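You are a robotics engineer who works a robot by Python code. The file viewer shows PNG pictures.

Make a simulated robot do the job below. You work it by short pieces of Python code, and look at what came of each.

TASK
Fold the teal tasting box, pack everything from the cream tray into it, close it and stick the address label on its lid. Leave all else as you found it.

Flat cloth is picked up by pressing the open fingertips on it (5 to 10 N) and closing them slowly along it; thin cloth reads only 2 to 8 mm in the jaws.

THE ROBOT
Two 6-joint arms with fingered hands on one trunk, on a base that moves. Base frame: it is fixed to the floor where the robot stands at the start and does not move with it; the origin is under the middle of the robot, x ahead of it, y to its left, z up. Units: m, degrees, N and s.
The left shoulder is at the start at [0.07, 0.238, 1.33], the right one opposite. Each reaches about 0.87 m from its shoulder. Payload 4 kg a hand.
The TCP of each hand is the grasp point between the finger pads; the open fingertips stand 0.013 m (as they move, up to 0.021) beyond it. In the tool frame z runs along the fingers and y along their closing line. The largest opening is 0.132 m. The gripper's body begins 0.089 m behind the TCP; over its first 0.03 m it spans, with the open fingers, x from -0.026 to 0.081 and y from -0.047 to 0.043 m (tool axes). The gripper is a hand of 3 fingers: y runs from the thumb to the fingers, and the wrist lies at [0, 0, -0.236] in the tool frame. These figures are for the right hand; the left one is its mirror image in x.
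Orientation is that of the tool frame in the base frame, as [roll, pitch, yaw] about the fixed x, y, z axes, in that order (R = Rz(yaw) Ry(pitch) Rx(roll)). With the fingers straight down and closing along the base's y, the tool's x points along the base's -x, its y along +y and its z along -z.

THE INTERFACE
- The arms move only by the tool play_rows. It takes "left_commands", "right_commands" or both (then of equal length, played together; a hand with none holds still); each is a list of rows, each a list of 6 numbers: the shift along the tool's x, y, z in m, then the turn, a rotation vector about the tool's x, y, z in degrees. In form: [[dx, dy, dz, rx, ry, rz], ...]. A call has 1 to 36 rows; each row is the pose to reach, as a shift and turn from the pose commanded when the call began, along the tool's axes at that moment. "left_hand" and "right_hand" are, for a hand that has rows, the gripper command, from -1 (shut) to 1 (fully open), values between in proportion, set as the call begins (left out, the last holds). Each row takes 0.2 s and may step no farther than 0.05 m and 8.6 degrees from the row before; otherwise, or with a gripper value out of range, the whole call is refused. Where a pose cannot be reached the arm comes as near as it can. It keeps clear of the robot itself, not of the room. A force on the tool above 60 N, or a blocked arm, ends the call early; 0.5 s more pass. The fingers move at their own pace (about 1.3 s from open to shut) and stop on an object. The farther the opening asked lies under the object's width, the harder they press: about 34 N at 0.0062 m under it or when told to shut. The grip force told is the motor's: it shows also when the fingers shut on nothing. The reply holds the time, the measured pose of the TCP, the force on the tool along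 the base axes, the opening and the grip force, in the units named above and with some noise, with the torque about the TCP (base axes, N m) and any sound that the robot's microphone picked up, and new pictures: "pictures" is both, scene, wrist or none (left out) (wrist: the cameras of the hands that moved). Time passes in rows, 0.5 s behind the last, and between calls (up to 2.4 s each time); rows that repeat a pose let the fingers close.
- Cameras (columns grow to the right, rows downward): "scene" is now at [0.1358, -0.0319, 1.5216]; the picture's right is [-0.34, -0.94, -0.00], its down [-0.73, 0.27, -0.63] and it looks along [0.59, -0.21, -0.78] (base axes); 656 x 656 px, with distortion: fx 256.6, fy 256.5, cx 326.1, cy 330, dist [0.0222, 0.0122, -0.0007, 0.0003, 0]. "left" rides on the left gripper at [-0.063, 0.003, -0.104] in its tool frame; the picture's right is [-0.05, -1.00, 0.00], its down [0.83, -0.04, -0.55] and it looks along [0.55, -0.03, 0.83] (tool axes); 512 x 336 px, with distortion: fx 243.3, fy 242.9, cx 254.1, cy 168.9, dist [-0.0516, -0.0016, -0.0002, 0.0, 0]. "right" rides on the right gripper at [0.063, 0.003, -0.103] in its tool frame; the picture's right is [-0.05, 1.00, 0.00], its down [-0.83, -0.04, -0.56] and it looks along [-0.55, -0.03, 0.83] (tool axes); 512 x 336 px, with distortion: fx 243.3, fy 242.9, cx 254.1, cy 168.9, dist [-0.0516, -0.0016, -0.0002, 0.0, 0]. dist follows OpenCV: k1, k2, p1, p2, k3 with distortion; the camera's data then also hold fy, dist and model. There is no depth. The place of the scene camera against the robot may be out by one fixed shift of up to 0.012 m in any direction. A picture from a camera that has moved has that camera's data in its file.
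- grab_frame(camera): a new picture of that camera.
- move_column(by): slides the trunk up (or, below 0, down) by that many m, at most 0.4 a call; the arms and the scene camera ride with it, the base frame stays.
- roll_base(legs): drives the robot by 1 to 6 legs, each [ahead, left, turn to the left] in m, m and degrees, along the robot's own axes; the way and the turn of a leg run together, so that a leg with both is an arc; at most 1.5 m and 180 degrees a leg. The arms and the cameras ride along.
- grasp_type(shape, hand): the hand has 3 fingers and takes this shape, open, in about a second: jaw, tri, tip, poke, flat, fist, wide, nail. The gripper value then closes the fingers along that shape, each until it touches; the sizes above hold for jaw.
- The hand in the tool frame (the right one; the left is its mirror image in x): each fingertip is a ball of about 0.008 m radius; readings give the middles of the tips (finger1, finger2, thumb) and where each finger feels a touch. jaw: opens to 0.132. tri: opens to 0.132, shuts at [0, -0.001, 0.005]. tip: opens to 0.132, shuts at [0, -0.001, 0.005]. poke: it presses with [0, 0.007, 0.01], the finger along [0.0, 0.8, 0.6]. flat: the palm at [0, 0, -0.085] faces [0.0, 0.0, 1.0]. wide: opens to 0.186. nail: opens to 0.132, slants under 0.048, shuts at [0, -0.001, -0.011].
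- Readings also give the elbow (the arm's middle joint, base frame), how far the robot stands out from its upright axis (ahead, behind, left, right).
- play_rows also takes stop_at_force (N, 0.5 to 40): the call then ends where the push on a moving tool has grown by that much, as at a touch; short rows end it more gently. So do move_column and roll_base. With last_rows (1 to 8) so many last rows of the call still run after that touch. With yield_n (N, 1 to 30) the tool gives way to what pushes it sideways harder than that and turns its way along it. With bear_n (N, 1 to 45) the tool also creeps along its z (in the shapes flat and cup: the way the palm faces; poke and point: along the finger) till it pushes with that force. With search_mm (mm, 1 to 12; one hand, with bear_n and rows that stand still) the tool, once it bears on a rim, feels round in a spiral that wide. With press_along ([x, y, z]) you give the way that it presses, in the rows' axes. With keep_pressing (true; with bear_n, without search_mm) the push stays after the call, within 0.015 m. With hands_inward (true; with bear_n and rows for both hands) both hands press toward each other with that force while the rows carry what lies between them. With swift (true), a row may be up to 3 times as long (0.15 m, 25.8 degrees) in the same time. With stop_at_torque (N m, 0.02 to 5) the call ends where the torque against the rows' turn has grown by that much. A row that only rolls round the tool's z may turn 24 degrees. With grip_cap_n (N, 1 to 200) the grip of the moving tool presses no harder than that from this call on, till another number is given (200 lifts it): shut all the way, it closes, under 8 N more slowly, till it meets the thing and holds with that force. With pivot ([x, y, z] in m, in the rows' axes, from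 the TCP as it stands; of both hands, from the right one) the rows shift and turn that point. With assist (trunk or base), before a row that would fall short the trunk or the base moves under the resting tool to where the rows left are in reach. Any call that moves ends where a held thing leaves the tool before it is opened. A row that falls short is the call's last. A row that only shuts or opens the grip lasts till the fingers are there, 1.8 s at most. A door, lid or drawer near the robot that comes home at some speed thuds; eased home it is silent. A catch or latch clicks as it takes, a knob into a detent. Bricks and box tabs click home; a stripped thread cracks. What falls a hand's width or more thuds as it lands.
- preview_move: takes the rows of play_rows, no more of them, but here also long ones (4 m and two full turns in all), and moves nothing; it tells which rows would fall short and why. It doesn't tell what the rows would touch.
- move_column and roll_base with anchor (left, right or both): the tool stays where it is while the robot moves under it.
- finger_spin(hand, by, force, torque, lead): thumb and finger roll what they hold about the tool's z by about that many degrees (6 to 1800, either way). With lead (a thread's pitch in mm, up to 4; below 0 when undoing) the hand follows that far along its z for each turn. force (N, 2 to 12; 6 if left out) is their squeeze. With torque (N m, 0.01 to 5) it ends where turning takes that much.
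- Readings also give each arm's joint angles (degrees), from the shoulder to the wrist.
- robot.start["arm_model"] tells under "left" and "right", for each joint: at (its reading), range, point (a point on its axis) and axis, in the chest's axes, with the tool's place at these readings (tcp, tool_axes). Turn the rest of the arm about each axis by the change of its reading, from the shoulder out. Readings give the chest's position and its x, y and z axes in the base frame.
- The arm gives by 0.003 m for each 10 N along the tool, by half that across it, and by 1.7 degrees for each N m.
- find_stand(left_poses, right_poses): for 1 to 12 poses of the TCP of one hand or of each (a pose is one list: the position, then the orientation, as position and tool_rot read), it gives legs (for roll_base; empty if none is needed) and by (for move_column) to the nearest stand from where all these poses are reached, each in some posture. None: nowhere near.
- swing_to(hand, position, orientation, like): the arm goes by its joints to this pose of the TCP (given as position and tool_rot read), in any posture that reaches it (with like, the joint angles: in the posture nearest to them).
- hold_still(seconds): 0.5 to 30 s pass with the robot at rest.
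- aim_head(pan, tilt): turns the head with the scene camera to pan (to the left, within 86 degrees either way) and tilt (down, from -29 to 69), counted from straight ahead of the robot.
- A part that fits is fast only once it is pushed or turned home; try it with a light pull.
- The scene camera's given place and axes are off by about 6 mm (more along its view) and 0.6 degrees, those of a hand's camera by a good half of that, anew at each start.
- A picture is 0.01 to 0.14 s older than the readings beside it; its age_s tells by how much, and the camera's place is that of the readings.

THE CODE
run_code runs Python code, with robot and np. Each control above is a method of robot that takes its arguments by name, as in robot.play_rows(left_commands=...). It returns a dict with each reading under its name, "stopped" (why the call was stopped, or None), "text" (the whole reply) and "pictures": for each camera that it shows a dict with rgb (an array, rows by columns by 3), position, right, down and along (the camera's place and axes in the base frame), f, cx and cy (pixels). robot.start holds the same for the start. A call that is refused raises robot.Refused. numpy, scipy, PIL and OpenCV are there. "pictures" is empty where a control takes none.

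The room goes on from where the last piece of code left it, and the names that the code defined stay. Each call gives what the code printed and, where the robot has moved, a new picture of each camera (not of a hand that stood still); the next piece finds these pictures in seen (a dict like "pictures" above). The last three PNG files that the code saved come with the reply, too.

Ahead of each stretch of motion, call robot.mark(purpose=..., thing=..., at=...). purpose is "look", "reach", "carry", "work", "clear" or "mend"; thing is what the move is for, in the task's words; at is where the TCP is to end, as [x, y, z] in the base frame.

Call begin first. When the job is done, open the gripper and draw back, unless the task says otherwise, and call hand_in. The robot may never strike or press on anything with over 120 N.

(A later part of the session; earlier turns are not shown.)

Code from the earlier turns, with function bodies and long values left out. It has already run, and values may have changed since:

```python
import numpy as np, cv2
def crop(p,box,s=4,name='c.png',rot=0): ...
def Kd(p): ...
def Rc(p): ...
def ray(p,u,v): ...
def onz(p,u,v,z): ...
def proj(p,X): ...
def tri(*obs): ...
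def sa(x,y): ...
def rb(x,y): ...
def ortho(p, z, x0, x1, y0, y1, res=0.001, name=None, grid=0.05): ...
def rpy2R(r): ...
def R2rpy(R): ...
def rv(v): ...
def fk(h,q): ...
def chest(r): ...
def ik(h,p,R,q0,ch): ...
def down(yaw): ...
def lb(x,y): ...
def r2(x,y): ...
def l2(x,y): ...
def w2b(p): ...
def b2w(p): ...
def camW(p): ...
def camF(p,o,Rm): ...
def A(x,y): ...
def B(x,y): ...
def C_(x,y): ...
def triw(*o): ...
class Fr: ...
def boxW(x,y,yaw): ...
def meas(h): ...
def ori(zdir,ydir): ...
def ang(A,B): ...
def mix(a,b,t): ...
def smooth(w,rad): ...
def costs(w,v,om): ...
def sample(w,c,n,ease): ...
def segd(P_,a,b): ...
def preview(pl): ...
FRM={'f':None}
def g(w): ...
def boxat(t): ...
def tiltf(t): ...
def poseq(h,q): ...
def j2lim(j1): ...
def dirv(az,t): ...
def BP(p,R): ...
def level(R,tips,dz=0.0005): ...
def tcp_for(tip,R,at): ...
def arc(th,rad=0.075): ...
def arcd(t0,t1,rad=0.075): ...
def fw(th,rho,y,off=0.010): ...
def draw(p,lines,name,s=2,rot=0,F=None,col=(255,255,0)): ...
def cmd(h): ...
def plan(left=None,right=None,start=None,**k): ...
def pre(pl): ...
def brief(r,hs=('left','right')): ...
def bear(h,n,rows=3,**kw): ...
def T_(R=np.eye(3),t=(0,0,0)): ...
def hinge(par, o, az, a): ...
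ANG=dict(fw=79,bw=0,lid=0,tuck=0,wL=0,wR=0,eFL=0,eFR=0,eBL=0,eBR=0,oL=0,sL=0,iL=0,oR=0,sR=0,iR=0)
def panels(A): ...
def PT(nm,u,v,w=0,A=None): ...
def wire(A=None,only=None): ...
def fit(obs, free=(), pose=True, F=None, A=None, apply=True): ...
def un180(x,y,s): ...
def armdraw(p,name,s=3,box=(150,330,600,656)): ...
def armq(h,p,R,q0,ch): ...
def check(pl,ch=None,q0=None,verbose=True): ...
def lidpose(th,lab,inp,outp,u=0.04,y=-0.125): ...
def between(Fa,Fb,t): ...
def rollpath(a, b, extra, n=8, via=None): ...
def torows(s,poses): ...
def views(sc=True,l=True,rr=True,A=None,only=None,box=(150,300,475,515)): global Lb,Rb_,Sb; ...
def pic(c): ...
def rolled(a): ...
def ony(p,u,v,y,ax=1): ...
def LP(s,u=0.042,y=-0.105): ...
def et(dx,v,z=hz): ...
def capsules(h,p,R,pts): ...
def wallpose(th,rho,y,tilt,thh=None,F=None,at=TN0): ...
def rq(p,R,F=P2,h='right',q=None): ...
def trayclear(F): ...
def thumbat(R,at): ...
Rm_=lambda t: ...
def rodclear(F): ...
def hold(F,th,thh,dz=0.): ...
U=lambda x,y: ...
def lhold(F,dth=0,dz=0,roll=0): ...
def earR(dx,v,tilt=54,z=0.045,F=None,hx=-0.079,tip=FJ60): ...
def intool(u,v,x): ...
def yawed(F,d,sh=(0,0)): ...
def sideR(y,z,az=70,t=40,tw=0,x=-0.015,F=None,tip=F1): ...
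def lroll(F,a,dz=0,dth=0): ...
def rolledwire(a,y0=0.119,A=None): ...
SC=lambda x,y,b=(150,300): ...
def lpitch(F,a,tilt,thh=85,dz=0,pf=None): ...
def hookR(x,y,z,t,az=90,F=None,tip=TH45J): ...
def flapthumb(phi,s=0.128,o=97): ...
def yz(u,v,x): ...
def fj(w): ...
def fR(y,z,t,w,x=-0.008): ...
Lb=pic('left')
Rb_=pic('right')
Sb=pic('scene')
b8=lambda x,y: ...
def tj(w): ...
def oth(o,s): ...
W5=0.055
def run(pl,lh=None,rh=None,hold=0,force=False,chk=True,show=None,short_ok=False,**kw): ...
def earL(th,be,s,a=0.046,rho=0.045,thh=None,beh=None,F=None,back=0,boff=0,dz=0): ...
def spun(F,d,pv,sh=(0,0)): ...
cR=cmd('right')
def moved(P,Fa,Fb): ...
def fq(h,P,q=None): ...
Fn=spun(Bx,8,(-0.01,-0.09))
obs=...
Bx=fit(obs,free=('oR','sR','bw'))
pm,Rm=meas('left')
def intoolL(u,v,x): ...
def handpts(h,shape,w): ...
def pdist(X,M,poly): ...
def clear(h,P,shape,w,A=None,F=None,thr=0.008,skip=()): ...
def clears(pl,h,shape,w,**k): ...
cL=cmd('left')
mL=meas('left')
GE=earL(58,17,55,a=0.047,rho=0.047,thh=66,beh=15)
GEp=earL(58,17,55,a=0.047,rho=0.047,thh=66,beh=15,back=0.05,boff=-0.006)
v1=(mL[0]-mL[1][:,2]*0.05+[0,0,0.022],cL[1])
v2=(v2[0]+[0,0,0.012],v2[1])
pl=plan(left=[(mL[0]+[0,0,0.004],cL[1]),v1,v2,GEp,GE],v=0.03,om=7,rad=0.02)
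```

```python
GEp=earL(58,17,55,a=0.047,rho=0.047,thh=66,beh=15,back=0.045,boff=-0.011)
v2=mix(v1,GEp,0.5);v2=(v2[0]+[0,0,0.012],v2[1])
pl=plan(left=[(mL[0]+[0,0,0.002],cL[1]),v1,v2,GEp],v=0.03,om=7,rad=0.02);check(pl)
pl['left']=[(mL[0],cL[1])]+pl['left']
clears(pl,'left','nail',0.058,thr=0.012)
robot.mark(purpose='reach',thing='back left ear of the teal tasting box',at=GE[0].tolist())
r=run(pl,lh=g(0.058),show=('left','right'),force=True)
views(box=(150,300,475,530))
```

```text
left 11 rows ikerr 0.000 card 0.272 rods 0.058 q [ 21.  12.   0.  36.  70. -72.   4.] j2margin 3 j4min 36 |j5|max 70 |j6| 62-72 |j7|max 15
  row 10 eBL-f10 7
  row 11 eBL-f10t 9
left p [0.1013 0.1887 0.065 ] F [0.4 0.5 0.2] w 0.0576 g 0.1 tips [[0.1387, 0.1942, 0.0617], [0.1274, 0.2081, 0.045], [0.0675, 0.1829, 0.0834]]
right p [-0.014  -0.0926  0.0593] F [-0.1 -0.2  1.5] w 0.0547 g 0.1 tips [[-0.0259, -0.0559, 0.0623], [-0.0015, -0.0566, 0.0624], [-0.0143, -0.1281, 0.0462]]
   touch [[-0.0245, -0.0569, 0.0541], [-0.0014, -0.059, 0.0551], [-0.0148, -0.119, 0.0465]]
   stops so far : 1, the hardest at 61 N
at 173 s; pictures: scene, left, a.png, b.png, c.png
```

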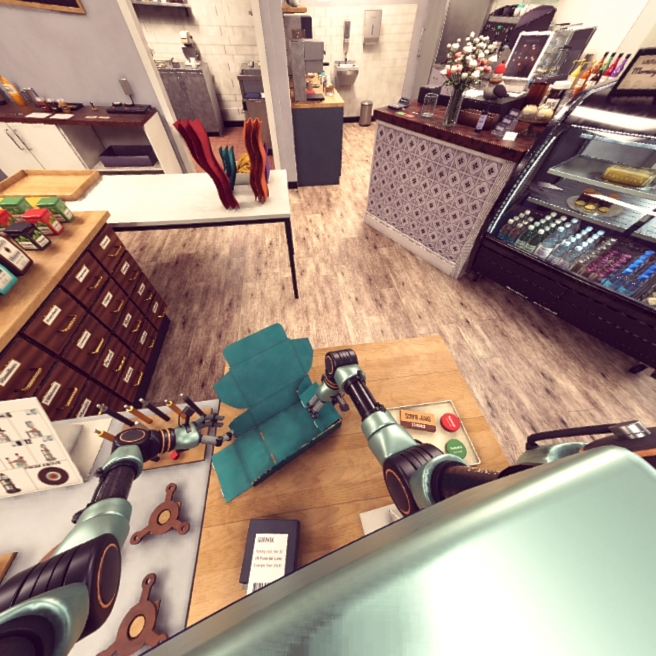

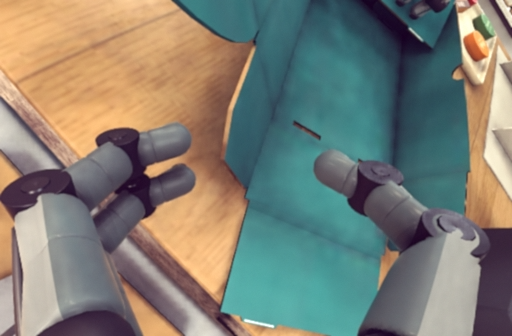

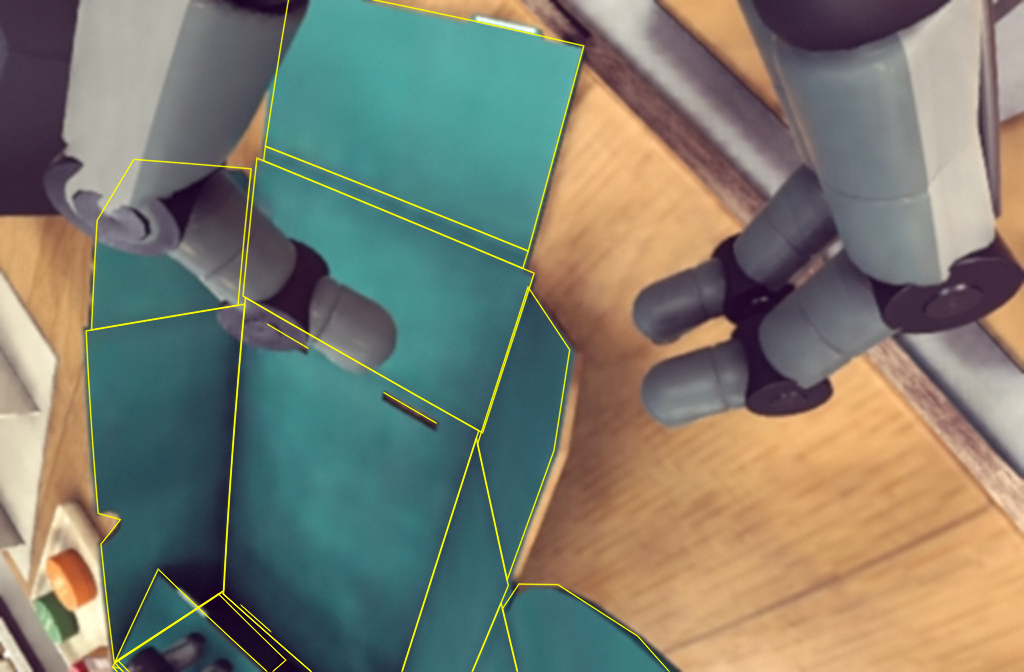

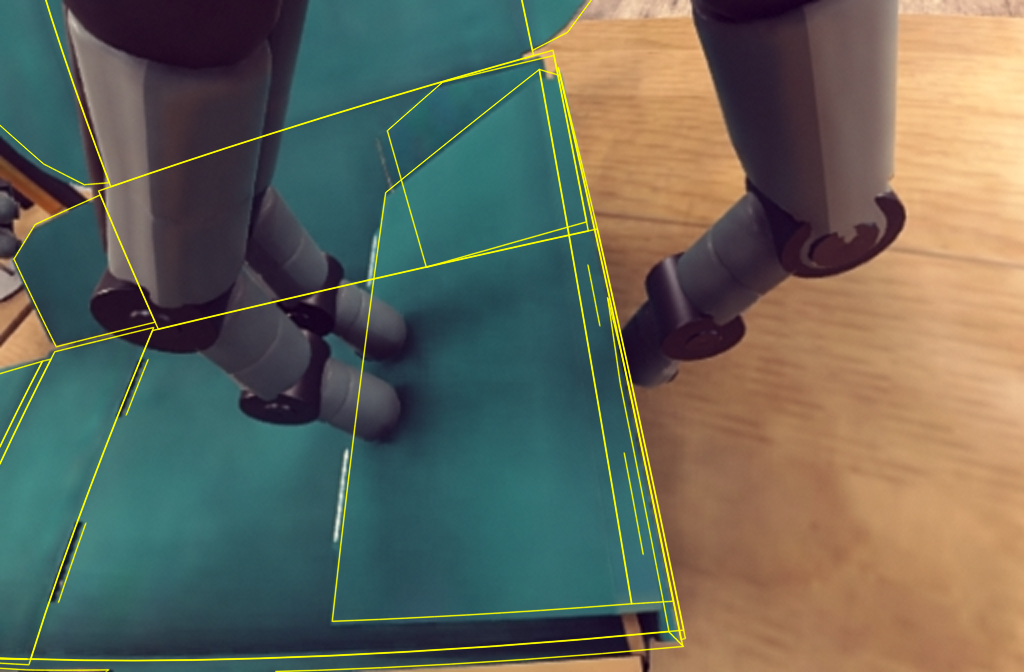

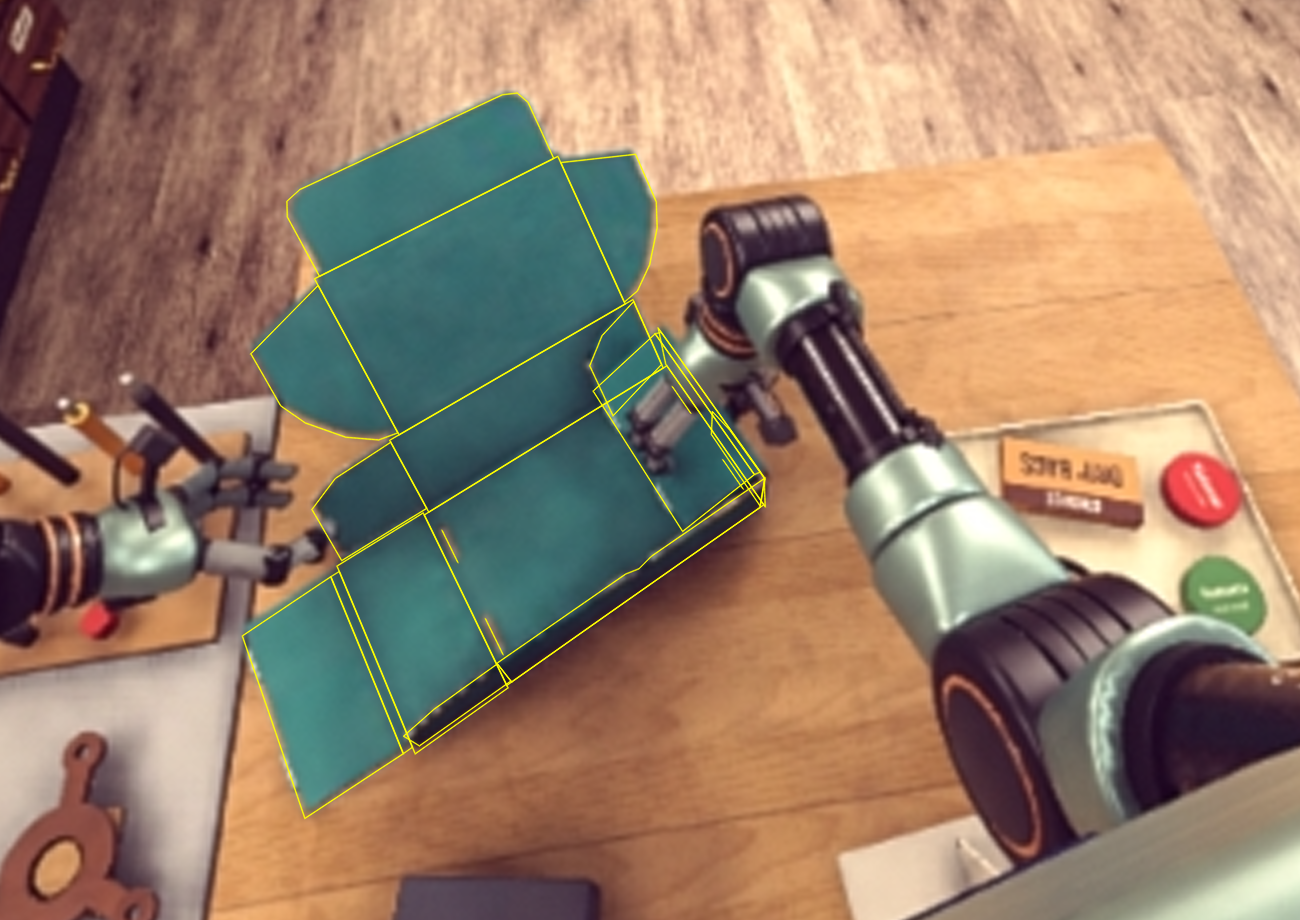

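```python
GE=earL(53,14,55,a=0.047,rho=0.046,thh=65,beh=15)
pl=plan(left=[GE],v=0.02,om=7,rad=0);check(pl);clears(pl,'left','nail',0.058,thr=0.012)
robot.mark(purpose='reach',thing='back left ear of the teal tasting box',at=GE[0].tolist())
r=run(pl)
r=run({'left':[GE]},lh=-1,show=('left','right'),force=True)
print(r['left_fingertips'])
```

```text
left 4 rows ikerr 0.001 card 0.408 rods 0.059 q [ 33.   8.   0.  11.  70. -64.  -8.] j2margin 20 j4min 11 |j5|max 70 |j6| 64-71 |j7|max 8
  row 3 table-f11 11
  row 4 table-f11 7
left p [0.0961 0.1507 0.0385] F [-0.5  0.4  0.2] w 0.0576 g 0.0 tips [[0.1334, 0.1563, 0.0348], [0.1219, 0.1702, 0.0182], [0.0625, 0.1447, 0.0572]]
   stops so far : 1, the hardest at 61 N
left p [0.0945 0.1513 0.04  ] Fmean [-0.03 -0.    0.1 ] w 0.0052 g 30.1 tips [[0.1135, 0.1591, 0.0502], [0.0994, 0.1704, 0.0344], [0.0919, 0.1622, 0.0502]]
   touch [[0.1081, 0.1579, 0.0529], [0.0957, 0.1691, 0.0379], [0.0947, 0.1605, 0.0403]]
right p [-0.014  -0.0925  0.0592] Fmean [-0.11 -0.4   1.49] w 0.0545 g 0.0 tips [[-0.0249, -0.0562, 0.0623], [-0.0022, -0.0567, 0.0619], [-0.0136, -0.1268, 0.0457]]
   touch [[-0.0243, -0.0595, 0.0561], [-0.0023, -0.0589, 0.0553], [-0.0142, -0.1179, 0.0462]]
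   stops so far : 1, the hardest at 61 N
[[-0.0118, 0.0145, -0.0134], [0.012, 0.0115, -0.012], [0.0003, -0.0036, -0.0147]]
at 179 s; pictures: scene, left
```

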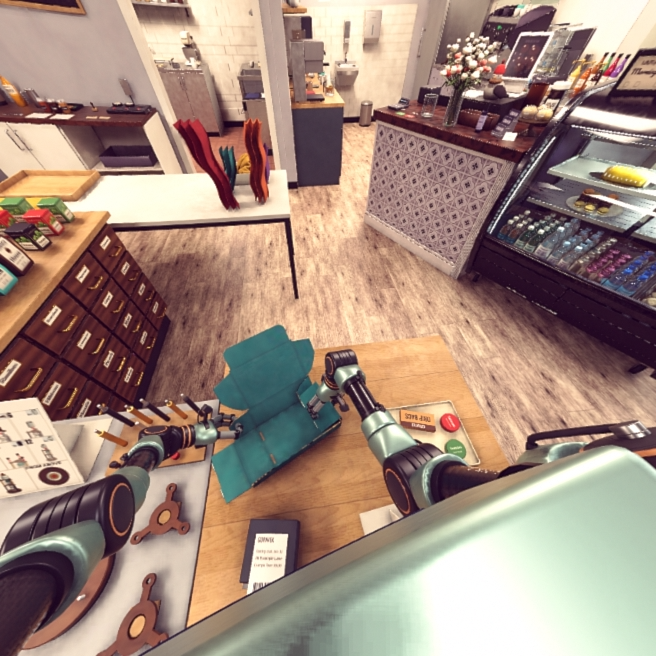

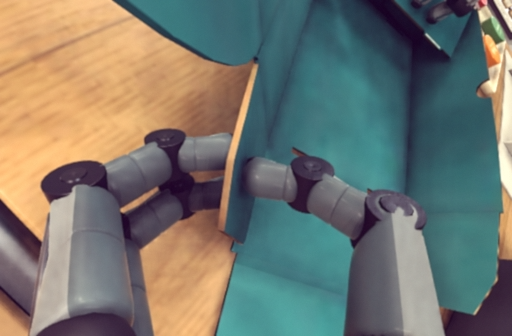

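```python
ANG.update(bw=54,eBL=10)
views(box=(150,300,475,530))
print(Bx.inv(cmd('left')[0]),Bx.inv(meas('left')[0]))
```

```text
[0.0953 0.1519 0.039 ] [0.0945 0.1513 0.04  ]
at 179 s; pictures: a.png, b.png, c.png
```

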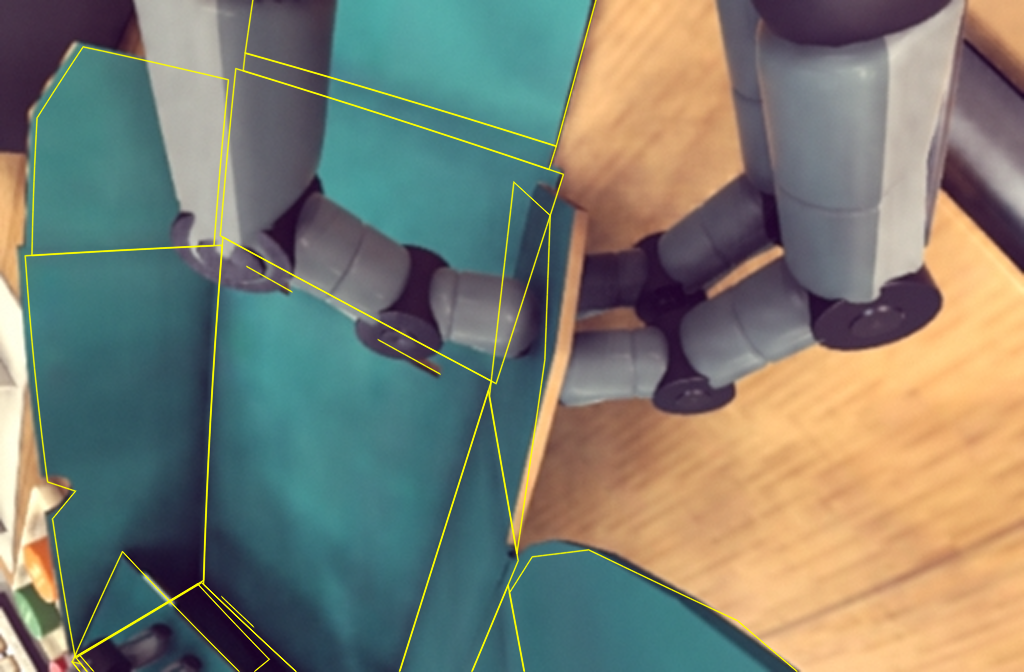

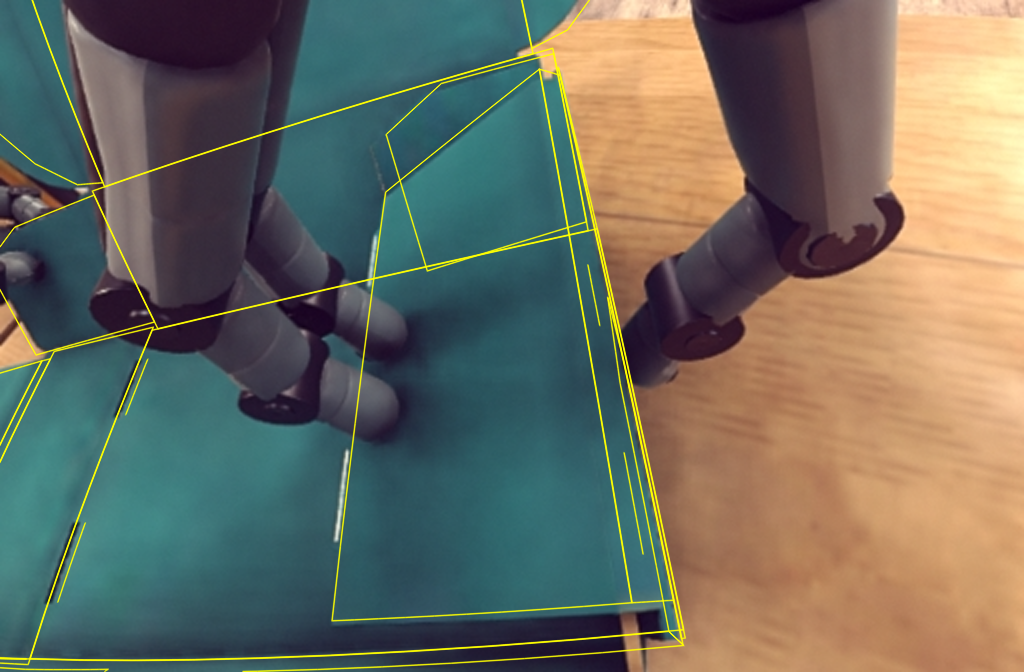

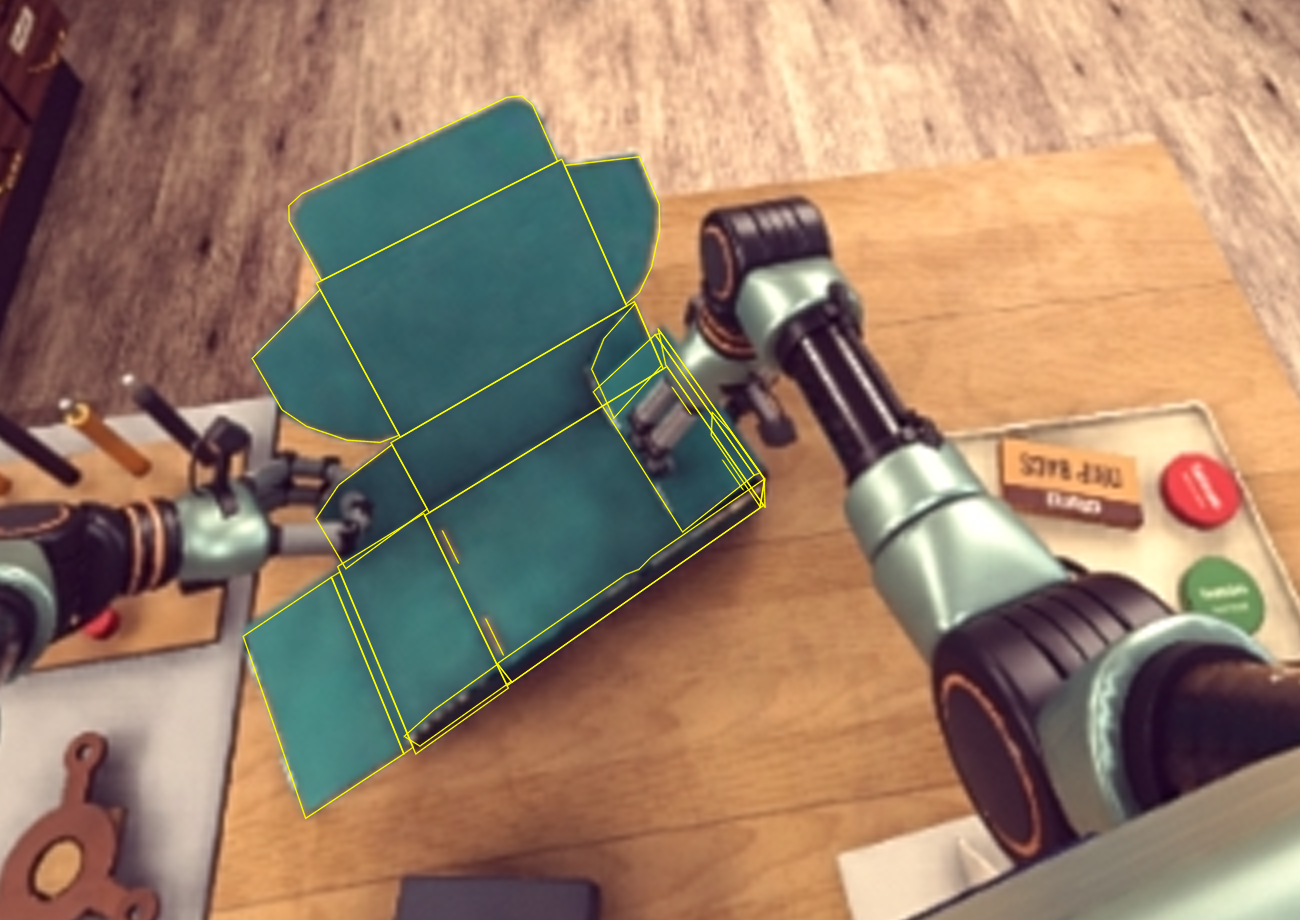

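```python
cL=cmd('left');cR=cmd('right');eL=(Bx.inv(cL[0]),Bx.R.T@cL[1])
def bwrot(d,dz=0,F=None):
    F=F or FRM['f'];Q=rv([0,-d,0]);o=np.array([0.076,0,0.003]);return F.p(o+Q@(eL[0]-o)+[0,0,dz]),F.R@Q@eL[1]
up=[hookR(-0.014,y,z,t,90,tip=tj(W5)) for y,z,t in((-0.127,0.049,17),(-0.127,0.054,23),(-0.127,0.057,30),(-0.127,0.058,36),(-0.127,0.058,39))]
ds=(0,0,0,2,6,11,17,23,29,33,35)
pl={'left':[bwrot(d,-0.001*d/35) for d in ds],'right':up+[up[-1]]*(len(ds)-len(up))};check(pl)
robot.mark(purpose='mend',thing='back wall and right ear of the teal tasting box',at=pl['left'][-1][0].tolist())
r=run(pl,force=True)
ANG.update(bw=86,eBR=90,oR=90,sR=37,iR=37,fw=84)
views(box=(150,300,475,530))
```

```text
left 11 rows ikerr 0.002 card 0.369 rods 0.070 q [  2.   6.   0.  55.  81. -49. -29.] j2margin 16 j4min 11 |j5|max 81 |j6| 49-64 |j7|max 29
right 11 rows ikerr 0.000 card 0.053 rods 0.374 q [  19.    4.    0.   54.   42.  -87. -113.] j2margin 4 j4min 54 |j5|max 42 |j6| 84-87 |j7|max 113
left p [0.0691 0.1511 0.0439] F [-1.4  1.5  5.9] w 0.005 g 30.5 tips [[0.0776, 0.1583, 0.0627], [0.0763, 0.1702, 0.0422], [0.0612, 0.1619, 0.0509]]
   touch [[0.0733, 0.1577, 0.0623], [0.0715, 0.1692, 0.0439], [0.0696, 0.1603, 0.0437]]
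right p [-0.0135 -0.1012  0.0849] F [-0.5 -0.6  0.5] w 0.0545 g 0.1 tips [[-0.0247, -0.0698, 0.1026], [-0.0021, -0.07, 0.1021], [-0.0137, -0.1259, 0.0591]]
   touch [None, [0.0013, -0.0658, 0.0959], [-0.0136, -0.1194, 0.0589]]
   stops so far : 1, the hardest at 61 N
at 181 s; pictures: scene, right, left, a.png, b.png, c.png
```

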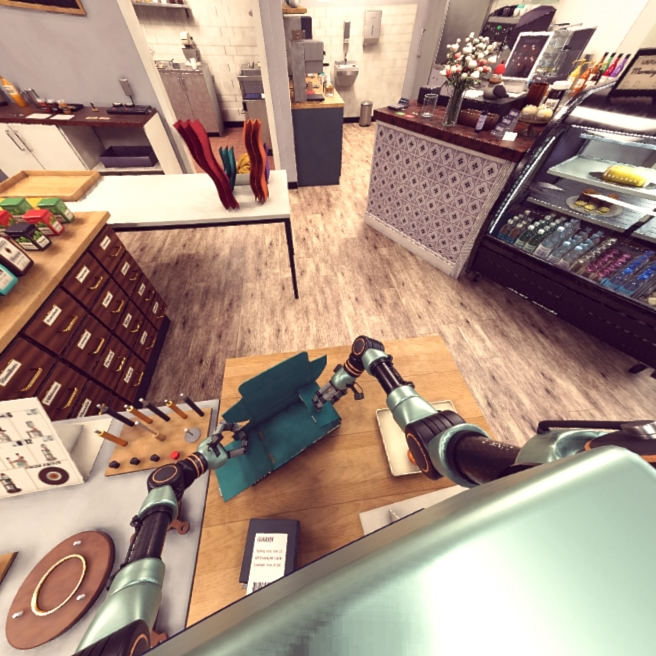

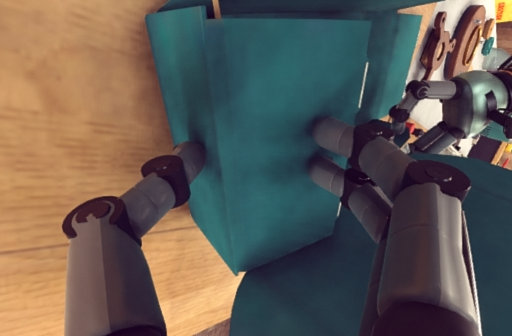

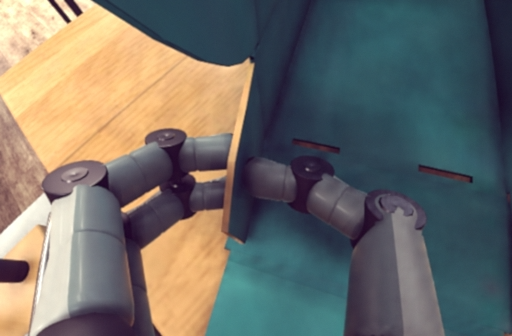

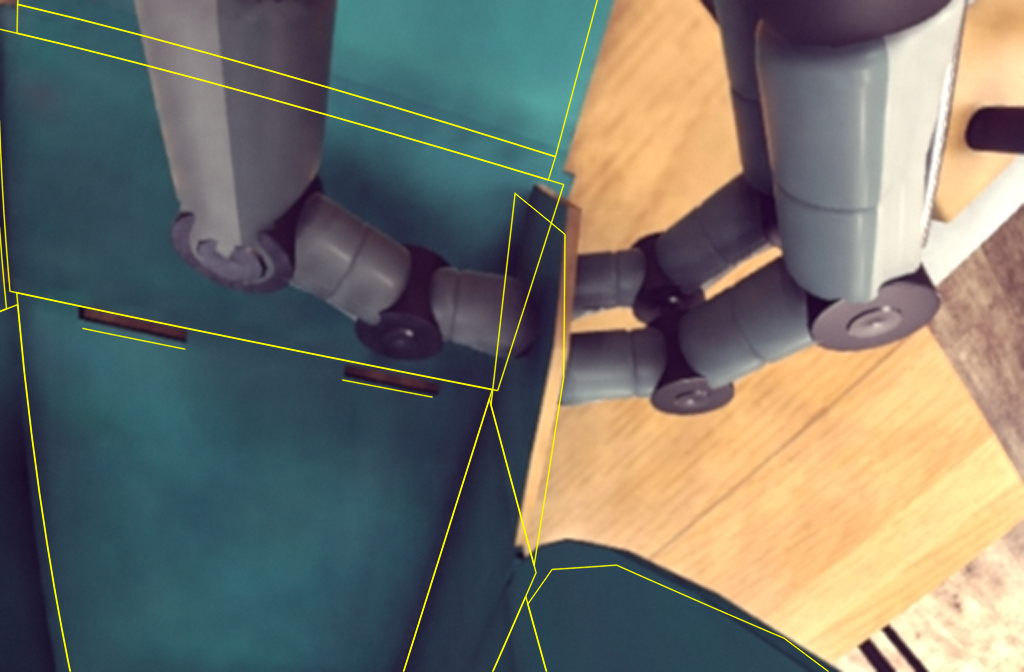

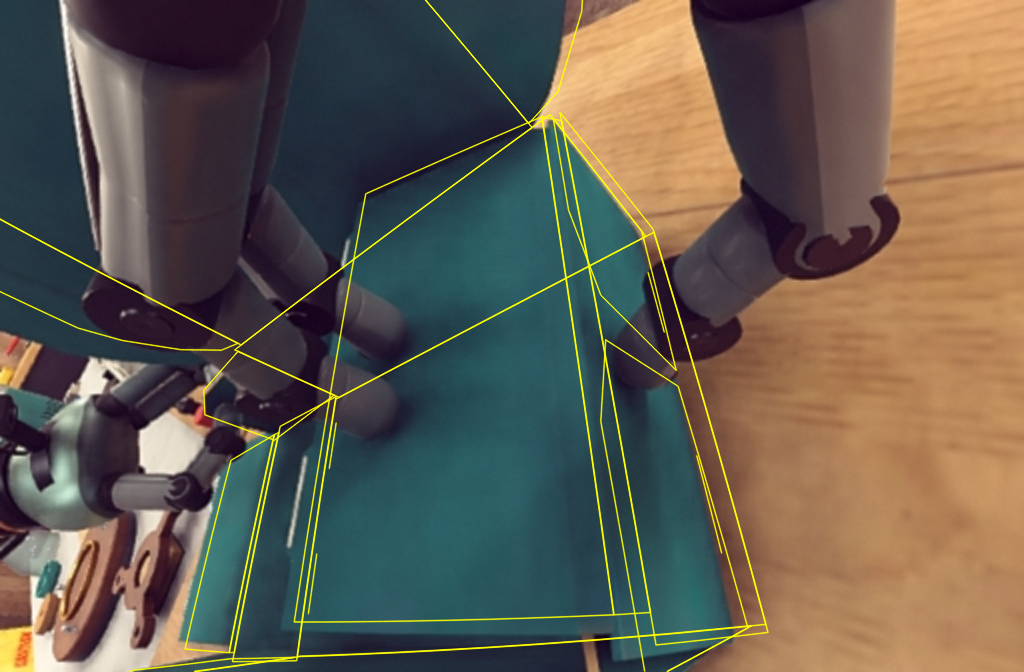

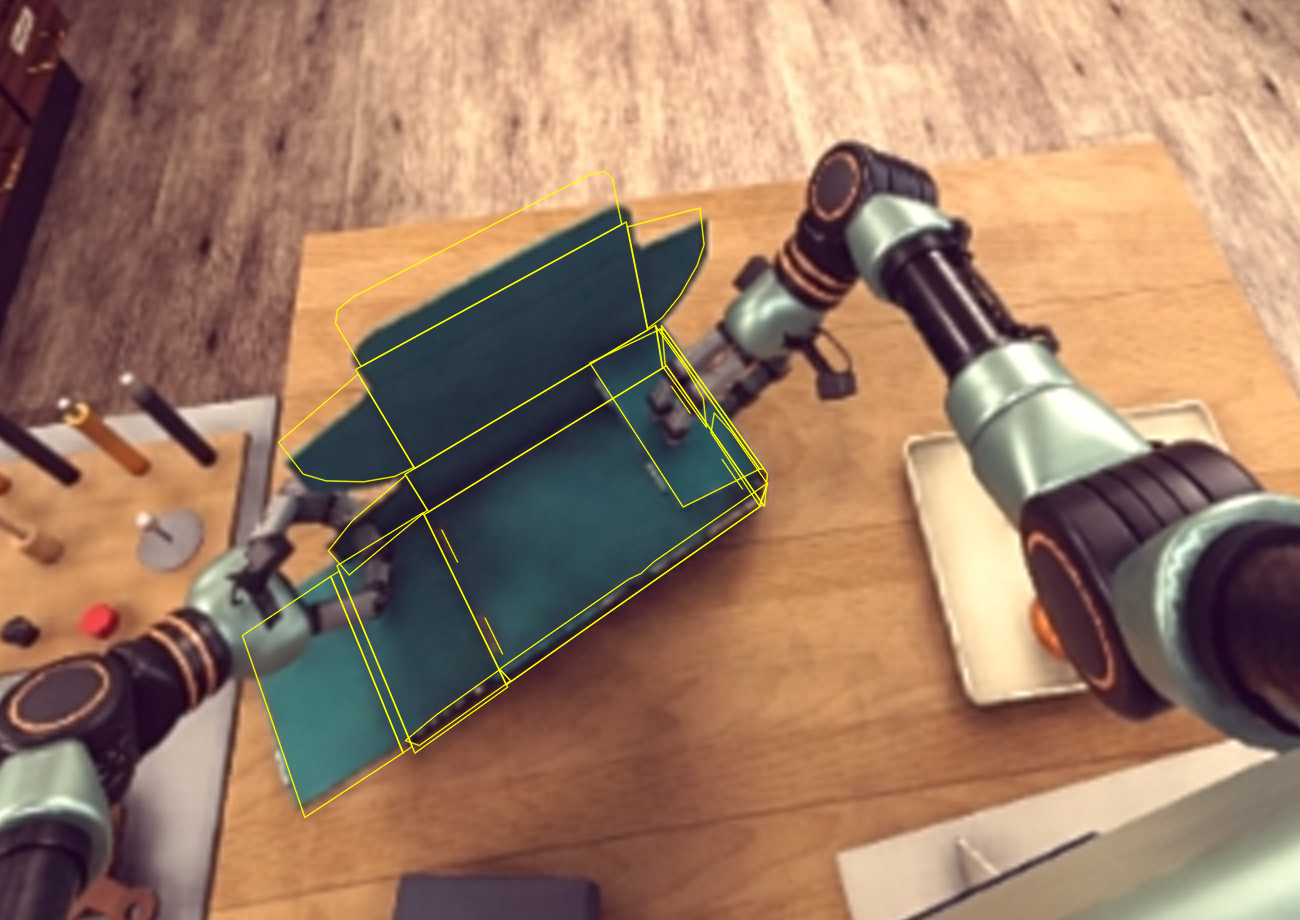

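```python
def avg(c,n=6):
    ps=[pic(c) for _ in range(n)];p=dict(ps[-1]);p['rgb']=np.mean([q['rgb'] for q in ps],0).astype(np.uint8);return p
def bright(p,gm=0.55): return (255*(p['rgb']/255.)**gm).astype(np.uint8)
Sb=avg('scene');crop(bright(Sb),(270,360,360,450),12,'c.png')
Rb_=avg('right',3);crop(bright(Rb_,0.6),(0,0,512,336),2,'b.png',180)
```

```text
at 181 s; pictures: c.png, b.png
```

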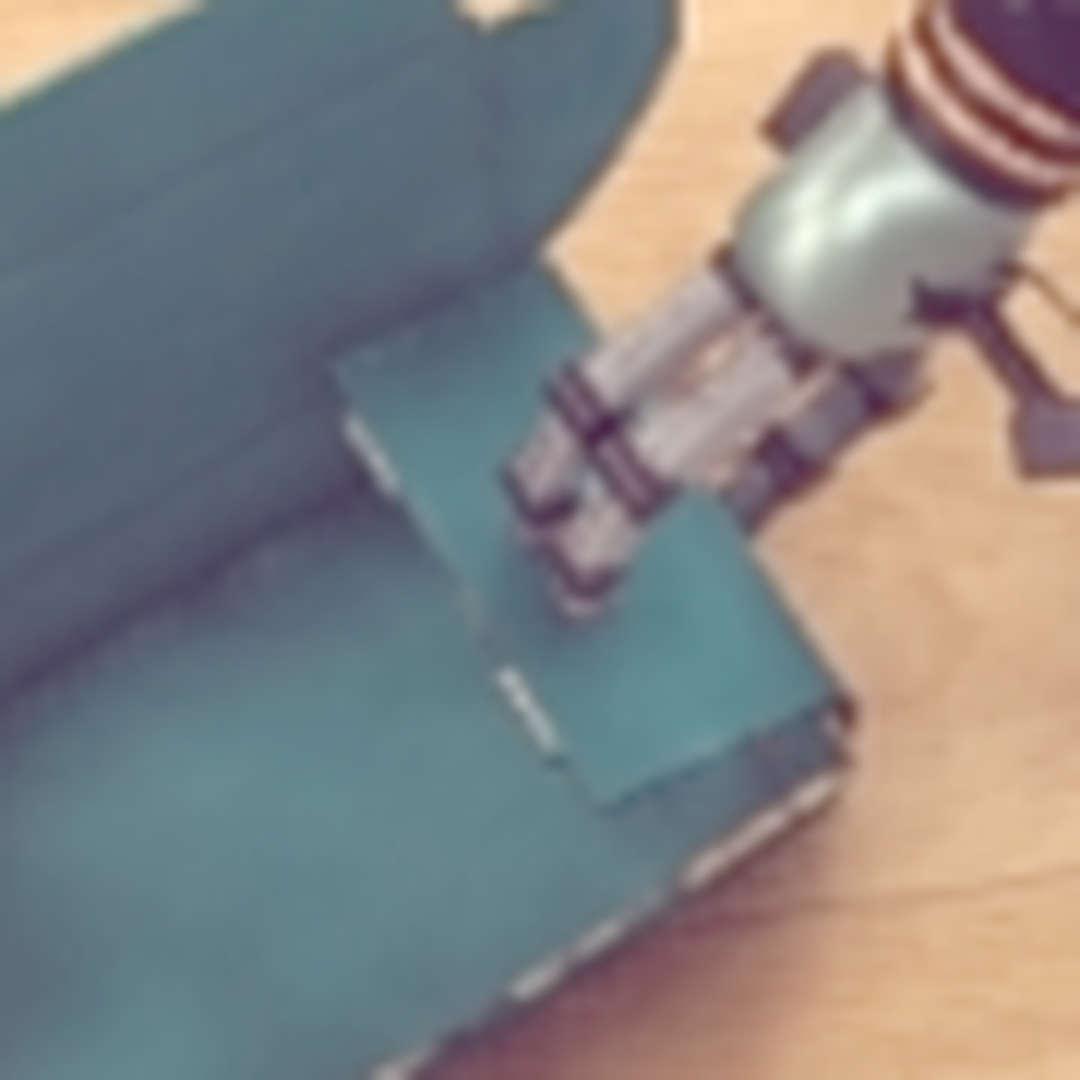

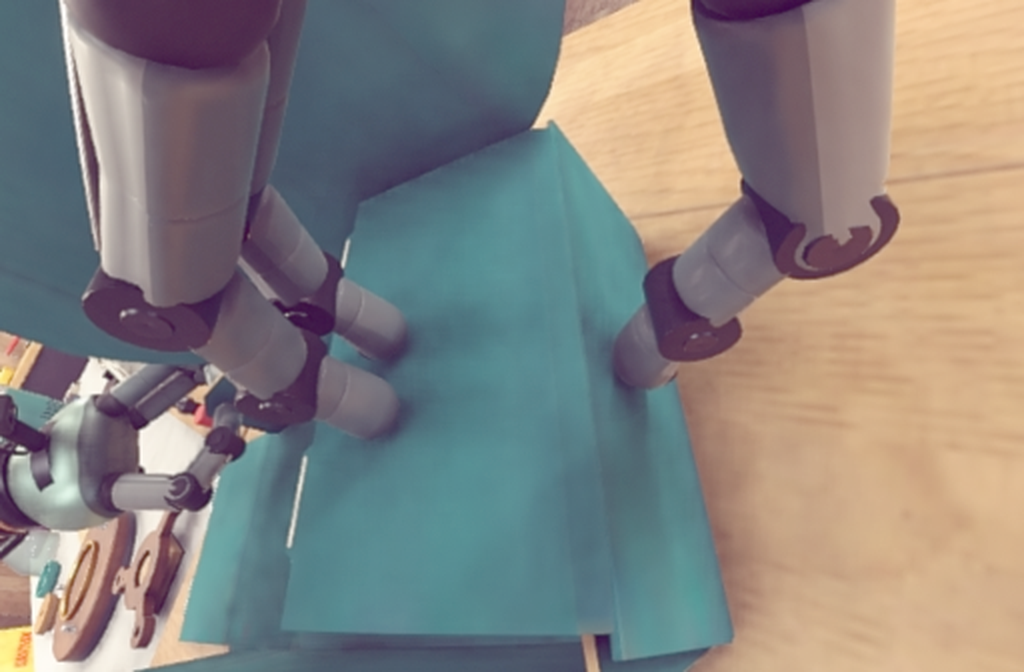

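```python
obs=[(Lb,U(134,324),'base',(-0.040,0.112)),(Lb,U(391,379),'base',(0.040,0.112)),(Lb,U(573,174),'oL',(0.074,-0.078)),
 (Rb_,U(283,630),'iR',(0.071,-0.070)),(Rb_,U(358,205),'iR',(0.071,0.070)),(Rb_,U(615,660),'oR',(0.074,-0.078)),(Rb_,U(553,122),'oR',(0.074,0.078)),(Rb_,U(732,642),'oR',(0.0,-0.078))]
print([PT(o[2],*o[3]).round(3) for o in obs[:3]])
Bx=fit(obs,free=('oR','sR'))
print(Bx.inv(meas('right')[0]+meas('right')[1]@tj(W5)))
```

```text
[array([-0.04 ,  0.112,  0.003]), array([0.04 , 0.112, 0.003]), array([0.078, 0.193, 0.003])]
shift [-0.0004  0.0061] dyaw -0.8 {'oR': np.float64(90.2), 'sR': np.float64(38.1)} res px [3.6 2.6 1.9 0.7 0.7 1.9 2.5 6. ] W [0.4753 0.0681] 25.2
[-0.0112 -0.1333  0.0587]
at 181 s; pictures: none, as the robot has not moved
```

```python
FRM['f']=Bx=Fr(Bx.p([0,-0.004,0]),Bx.yaw)
cL=cmd('left');tl=(cL[0]+[0,0,0.0015],cL[1])
wr=[hookR(-0.008,y,z,t,90,tip=tj(W5)) for y,z,t in((-0.128,0.057,30),(-0.128,0.044,14))]
pl=plan(right=wr,left=[tl],v=0.016,om=5.5,rad=0.003);check(pl)
robot.mark(purpose='work',thing='right inner wall of the teal tasting box',at=wr[-1][0].tolist())
r=run(pl,force=True)
ANG.update(oR=90,sR=58,iR=58,bw=90,fw=86)
views(box=(150,300,475,530))
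```

```text
left 6 rows ikerr 0.000 card 0.369 rods 0.134 q [  2.   6.   0.  55.  81. -49. -29.] j2margin 16 j4min 54 |j5|max 82 |j6| 49-49 |j7|max 29
right 6 rows ikerr 0.000 card 0.054 rods 0.370 q [  13.   -7.    0.   66.    7.  -82. -103.] j2margin 2 j4min 57 |j5|max 38 |j6| 82-87 |j7|max 112
left p [0.0679 0.1499 0.0443] F [-1.6 -0.1  2.6] w 0.0049 g 30.1 tips [[0.0764, 0.1572, 0.0631], [0.0749, 0.1691, 0.0426], [0.0599, 0.1606, 0.0513]]
   touch [[0.0721, 0.1567, 0.0627], [0.0705, 0.1679, 0.0427], [0.0686, 0.1582, 0.0444]]
right p [-0.0069 -0.0931  0.059 ] F [-0.8  0.4  3.4] w 0.0556 g 0.1 tips [[-0.0181, -0.0572, 0.0622], [0.0048, -0.0562, 0.0619], [-0.0063, -0.1278, 0.0461]]
   touch [[-0.0189, -0.0606, 0.0556], [0.0036, -0.0592, 0.0562], None]
   stops so far : 1, the hardest at 61 N
at 183 s; pictures: scene, right, a.png, b.png, c.png
```

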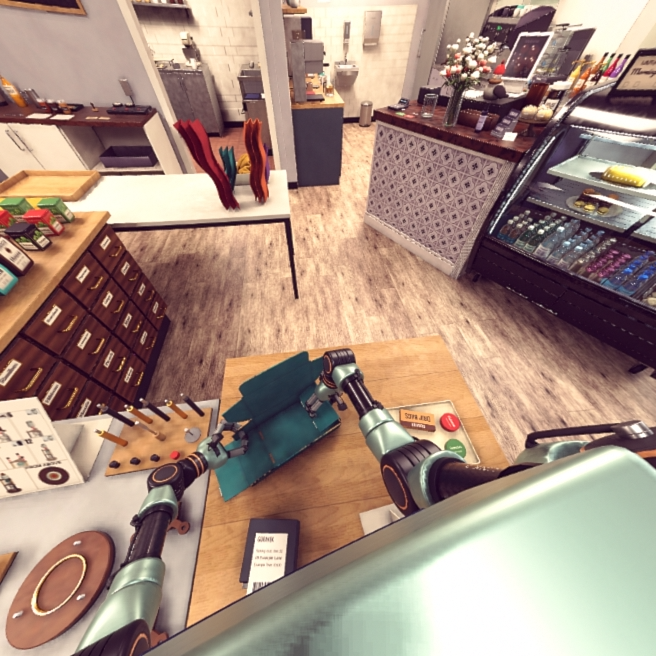

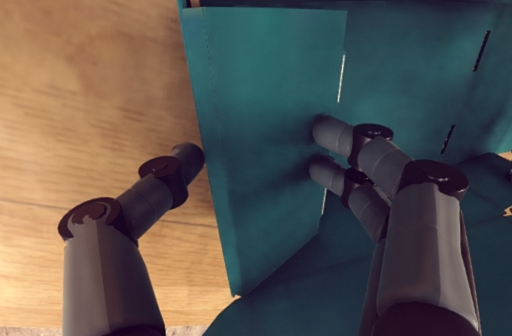

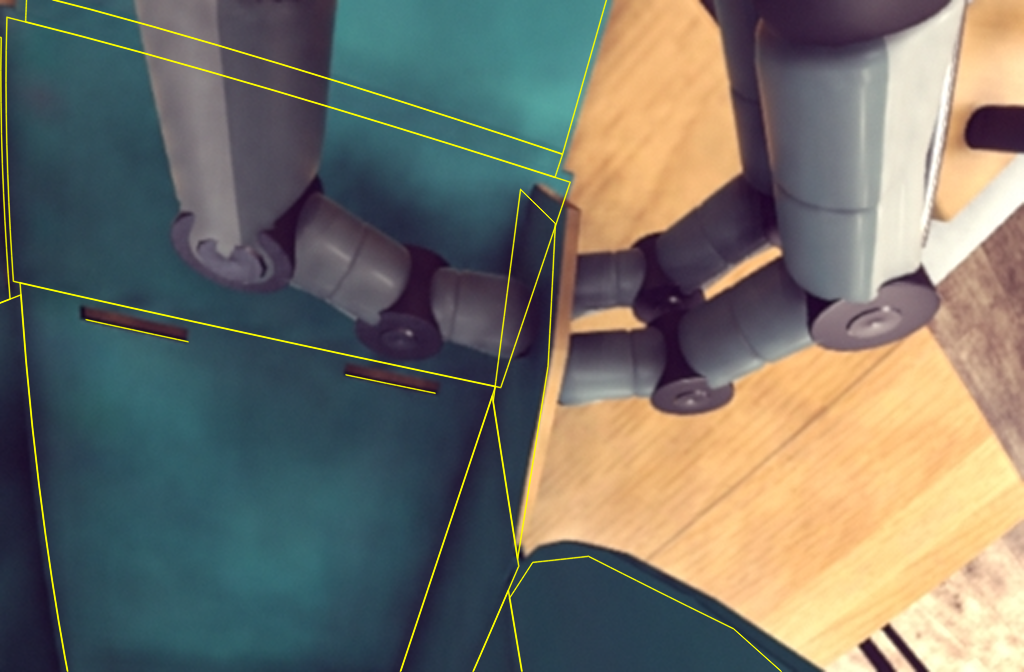

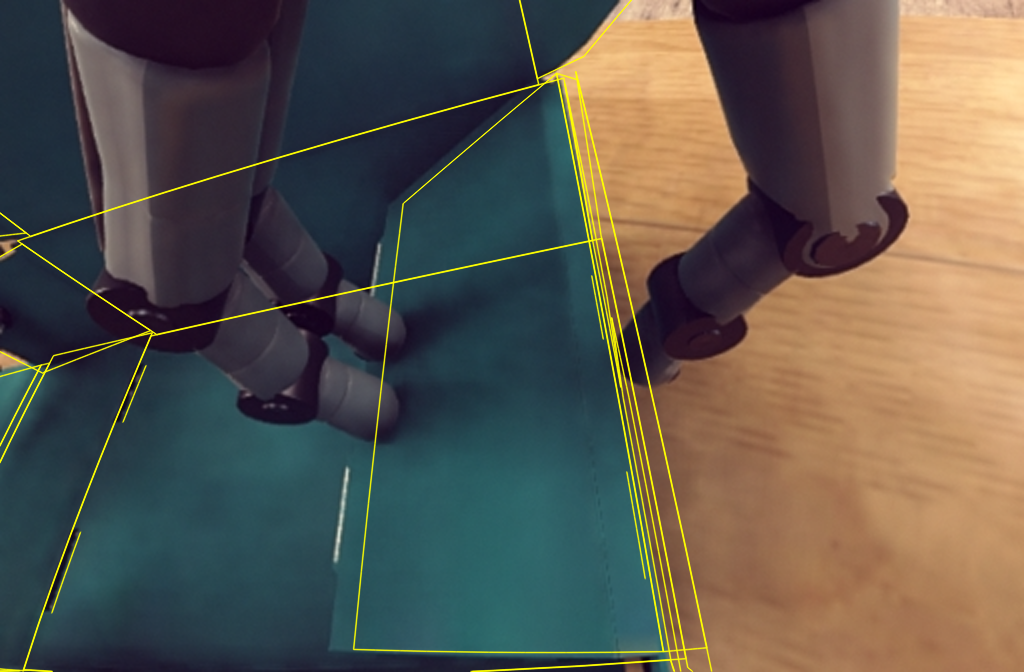

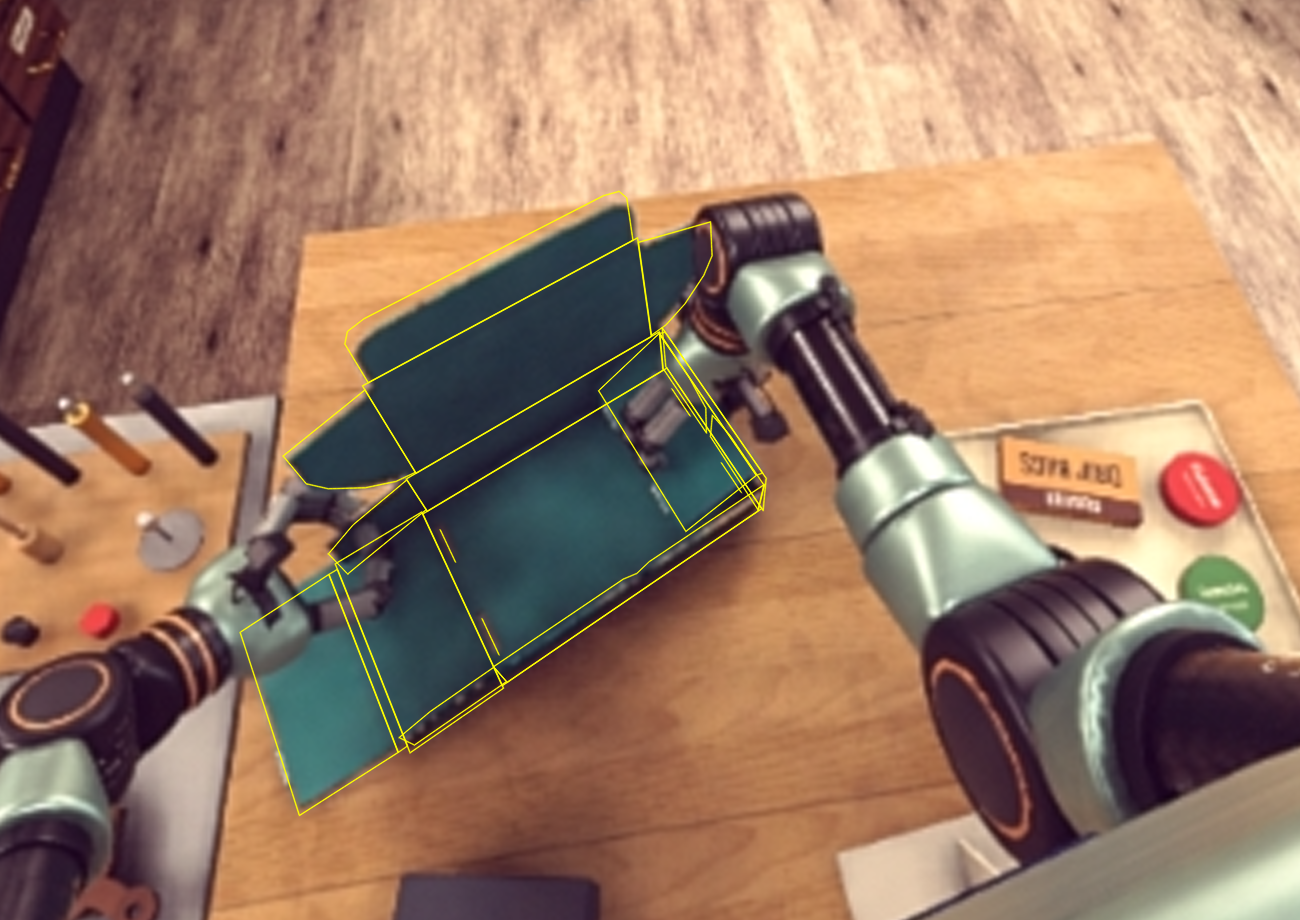

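```python
c=cmd('right');W6=0.036
tg=fR(-0.0765,0.0335,12.5,W6,x=-0.006);print(Bx.inv(tg[0]),Bx.inv(tg[0]+tg[1]@tj(W6)))
mid=mix(c,tg,0.5);mid=(mid[0]+Bx.R@np.array([0,0.002,-0.002]),mid[1])
pl=plan(right=[mid,tg],v=0.0055,om=5,rad=0.004);check(pl);clears(pl,'right','jaw',W6,thr=0.006,skip=('iR','oR','sR'))
robot.mark(purpose='work',thing='right inner wall of the teal tasting box',at=tg[0].tolist())
r=run(pl,rh=g(W6),show=('left','right'),force=True);print(r['right_fingertips'])
ANG.update(oR=90,sR=76,iR=76)
views(l=False,box=(150,300,475,530))
```

```text
[-0.006  -0.103   0.0329] [-0.006  -0.1284  0.0228]
right 6 rows ikerr 0.000 card 0.055 rods 0.370 q [  15.   -6.    0.   58.    7.  -76. -103.] j2margin 3 j4min 58 |j5|max 7 |j6| 76-81 |j7|max 103
  row 1 eFR-th0t -5, eBR-th0t 2
  row 2 eFR-th0t -4, eBR-th0t 2
  row 3 eFR-th0t -3, eBR-th0t 3
  row 4 eFR-th0t -1, eBR-th0t 4
  row 5 eFR-th0t 2, eBR-th0t 6
  row 6 eFR-th0t 4
left p [0.0676 0.1498 0.0444] F [-1.5 -1.3  3.9] w 0.0044 g 30.3 tips [[0.0761, 0.1572, 0.0632], [0.0746, 0.1691, 0.0427], [0.0596, 0.1606, 0.0514]]
   touch [[0.0709, 0.1567, 0.0633], [0.0697, 0.1686, 0.0433], [0.0676, 0.1585, 0.0448]]
right p [-0.005  -0.0975  0.0376] F [-2.1  4.9 11.9] w 0.0493 g 4.9 tips [[-0.0175, -0.0649, 0.0425], [0.0062, -0.0646, 0.0401], [-0.0048, -0.1271, 0.0275]]
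   touch [[-0.017, -0.0684, 0.0376], [0.0058, -0.068, 0.0371], None]
   stops so far : 1, the hardest at 61 N
[[0.0123, 0.0329, 0.0029], [-0.0114, 0.0325, 0.0052], [0.0, -0.0311, 0.0029]]
at 185 s; pictures: scene, right, b.png, c.png
```

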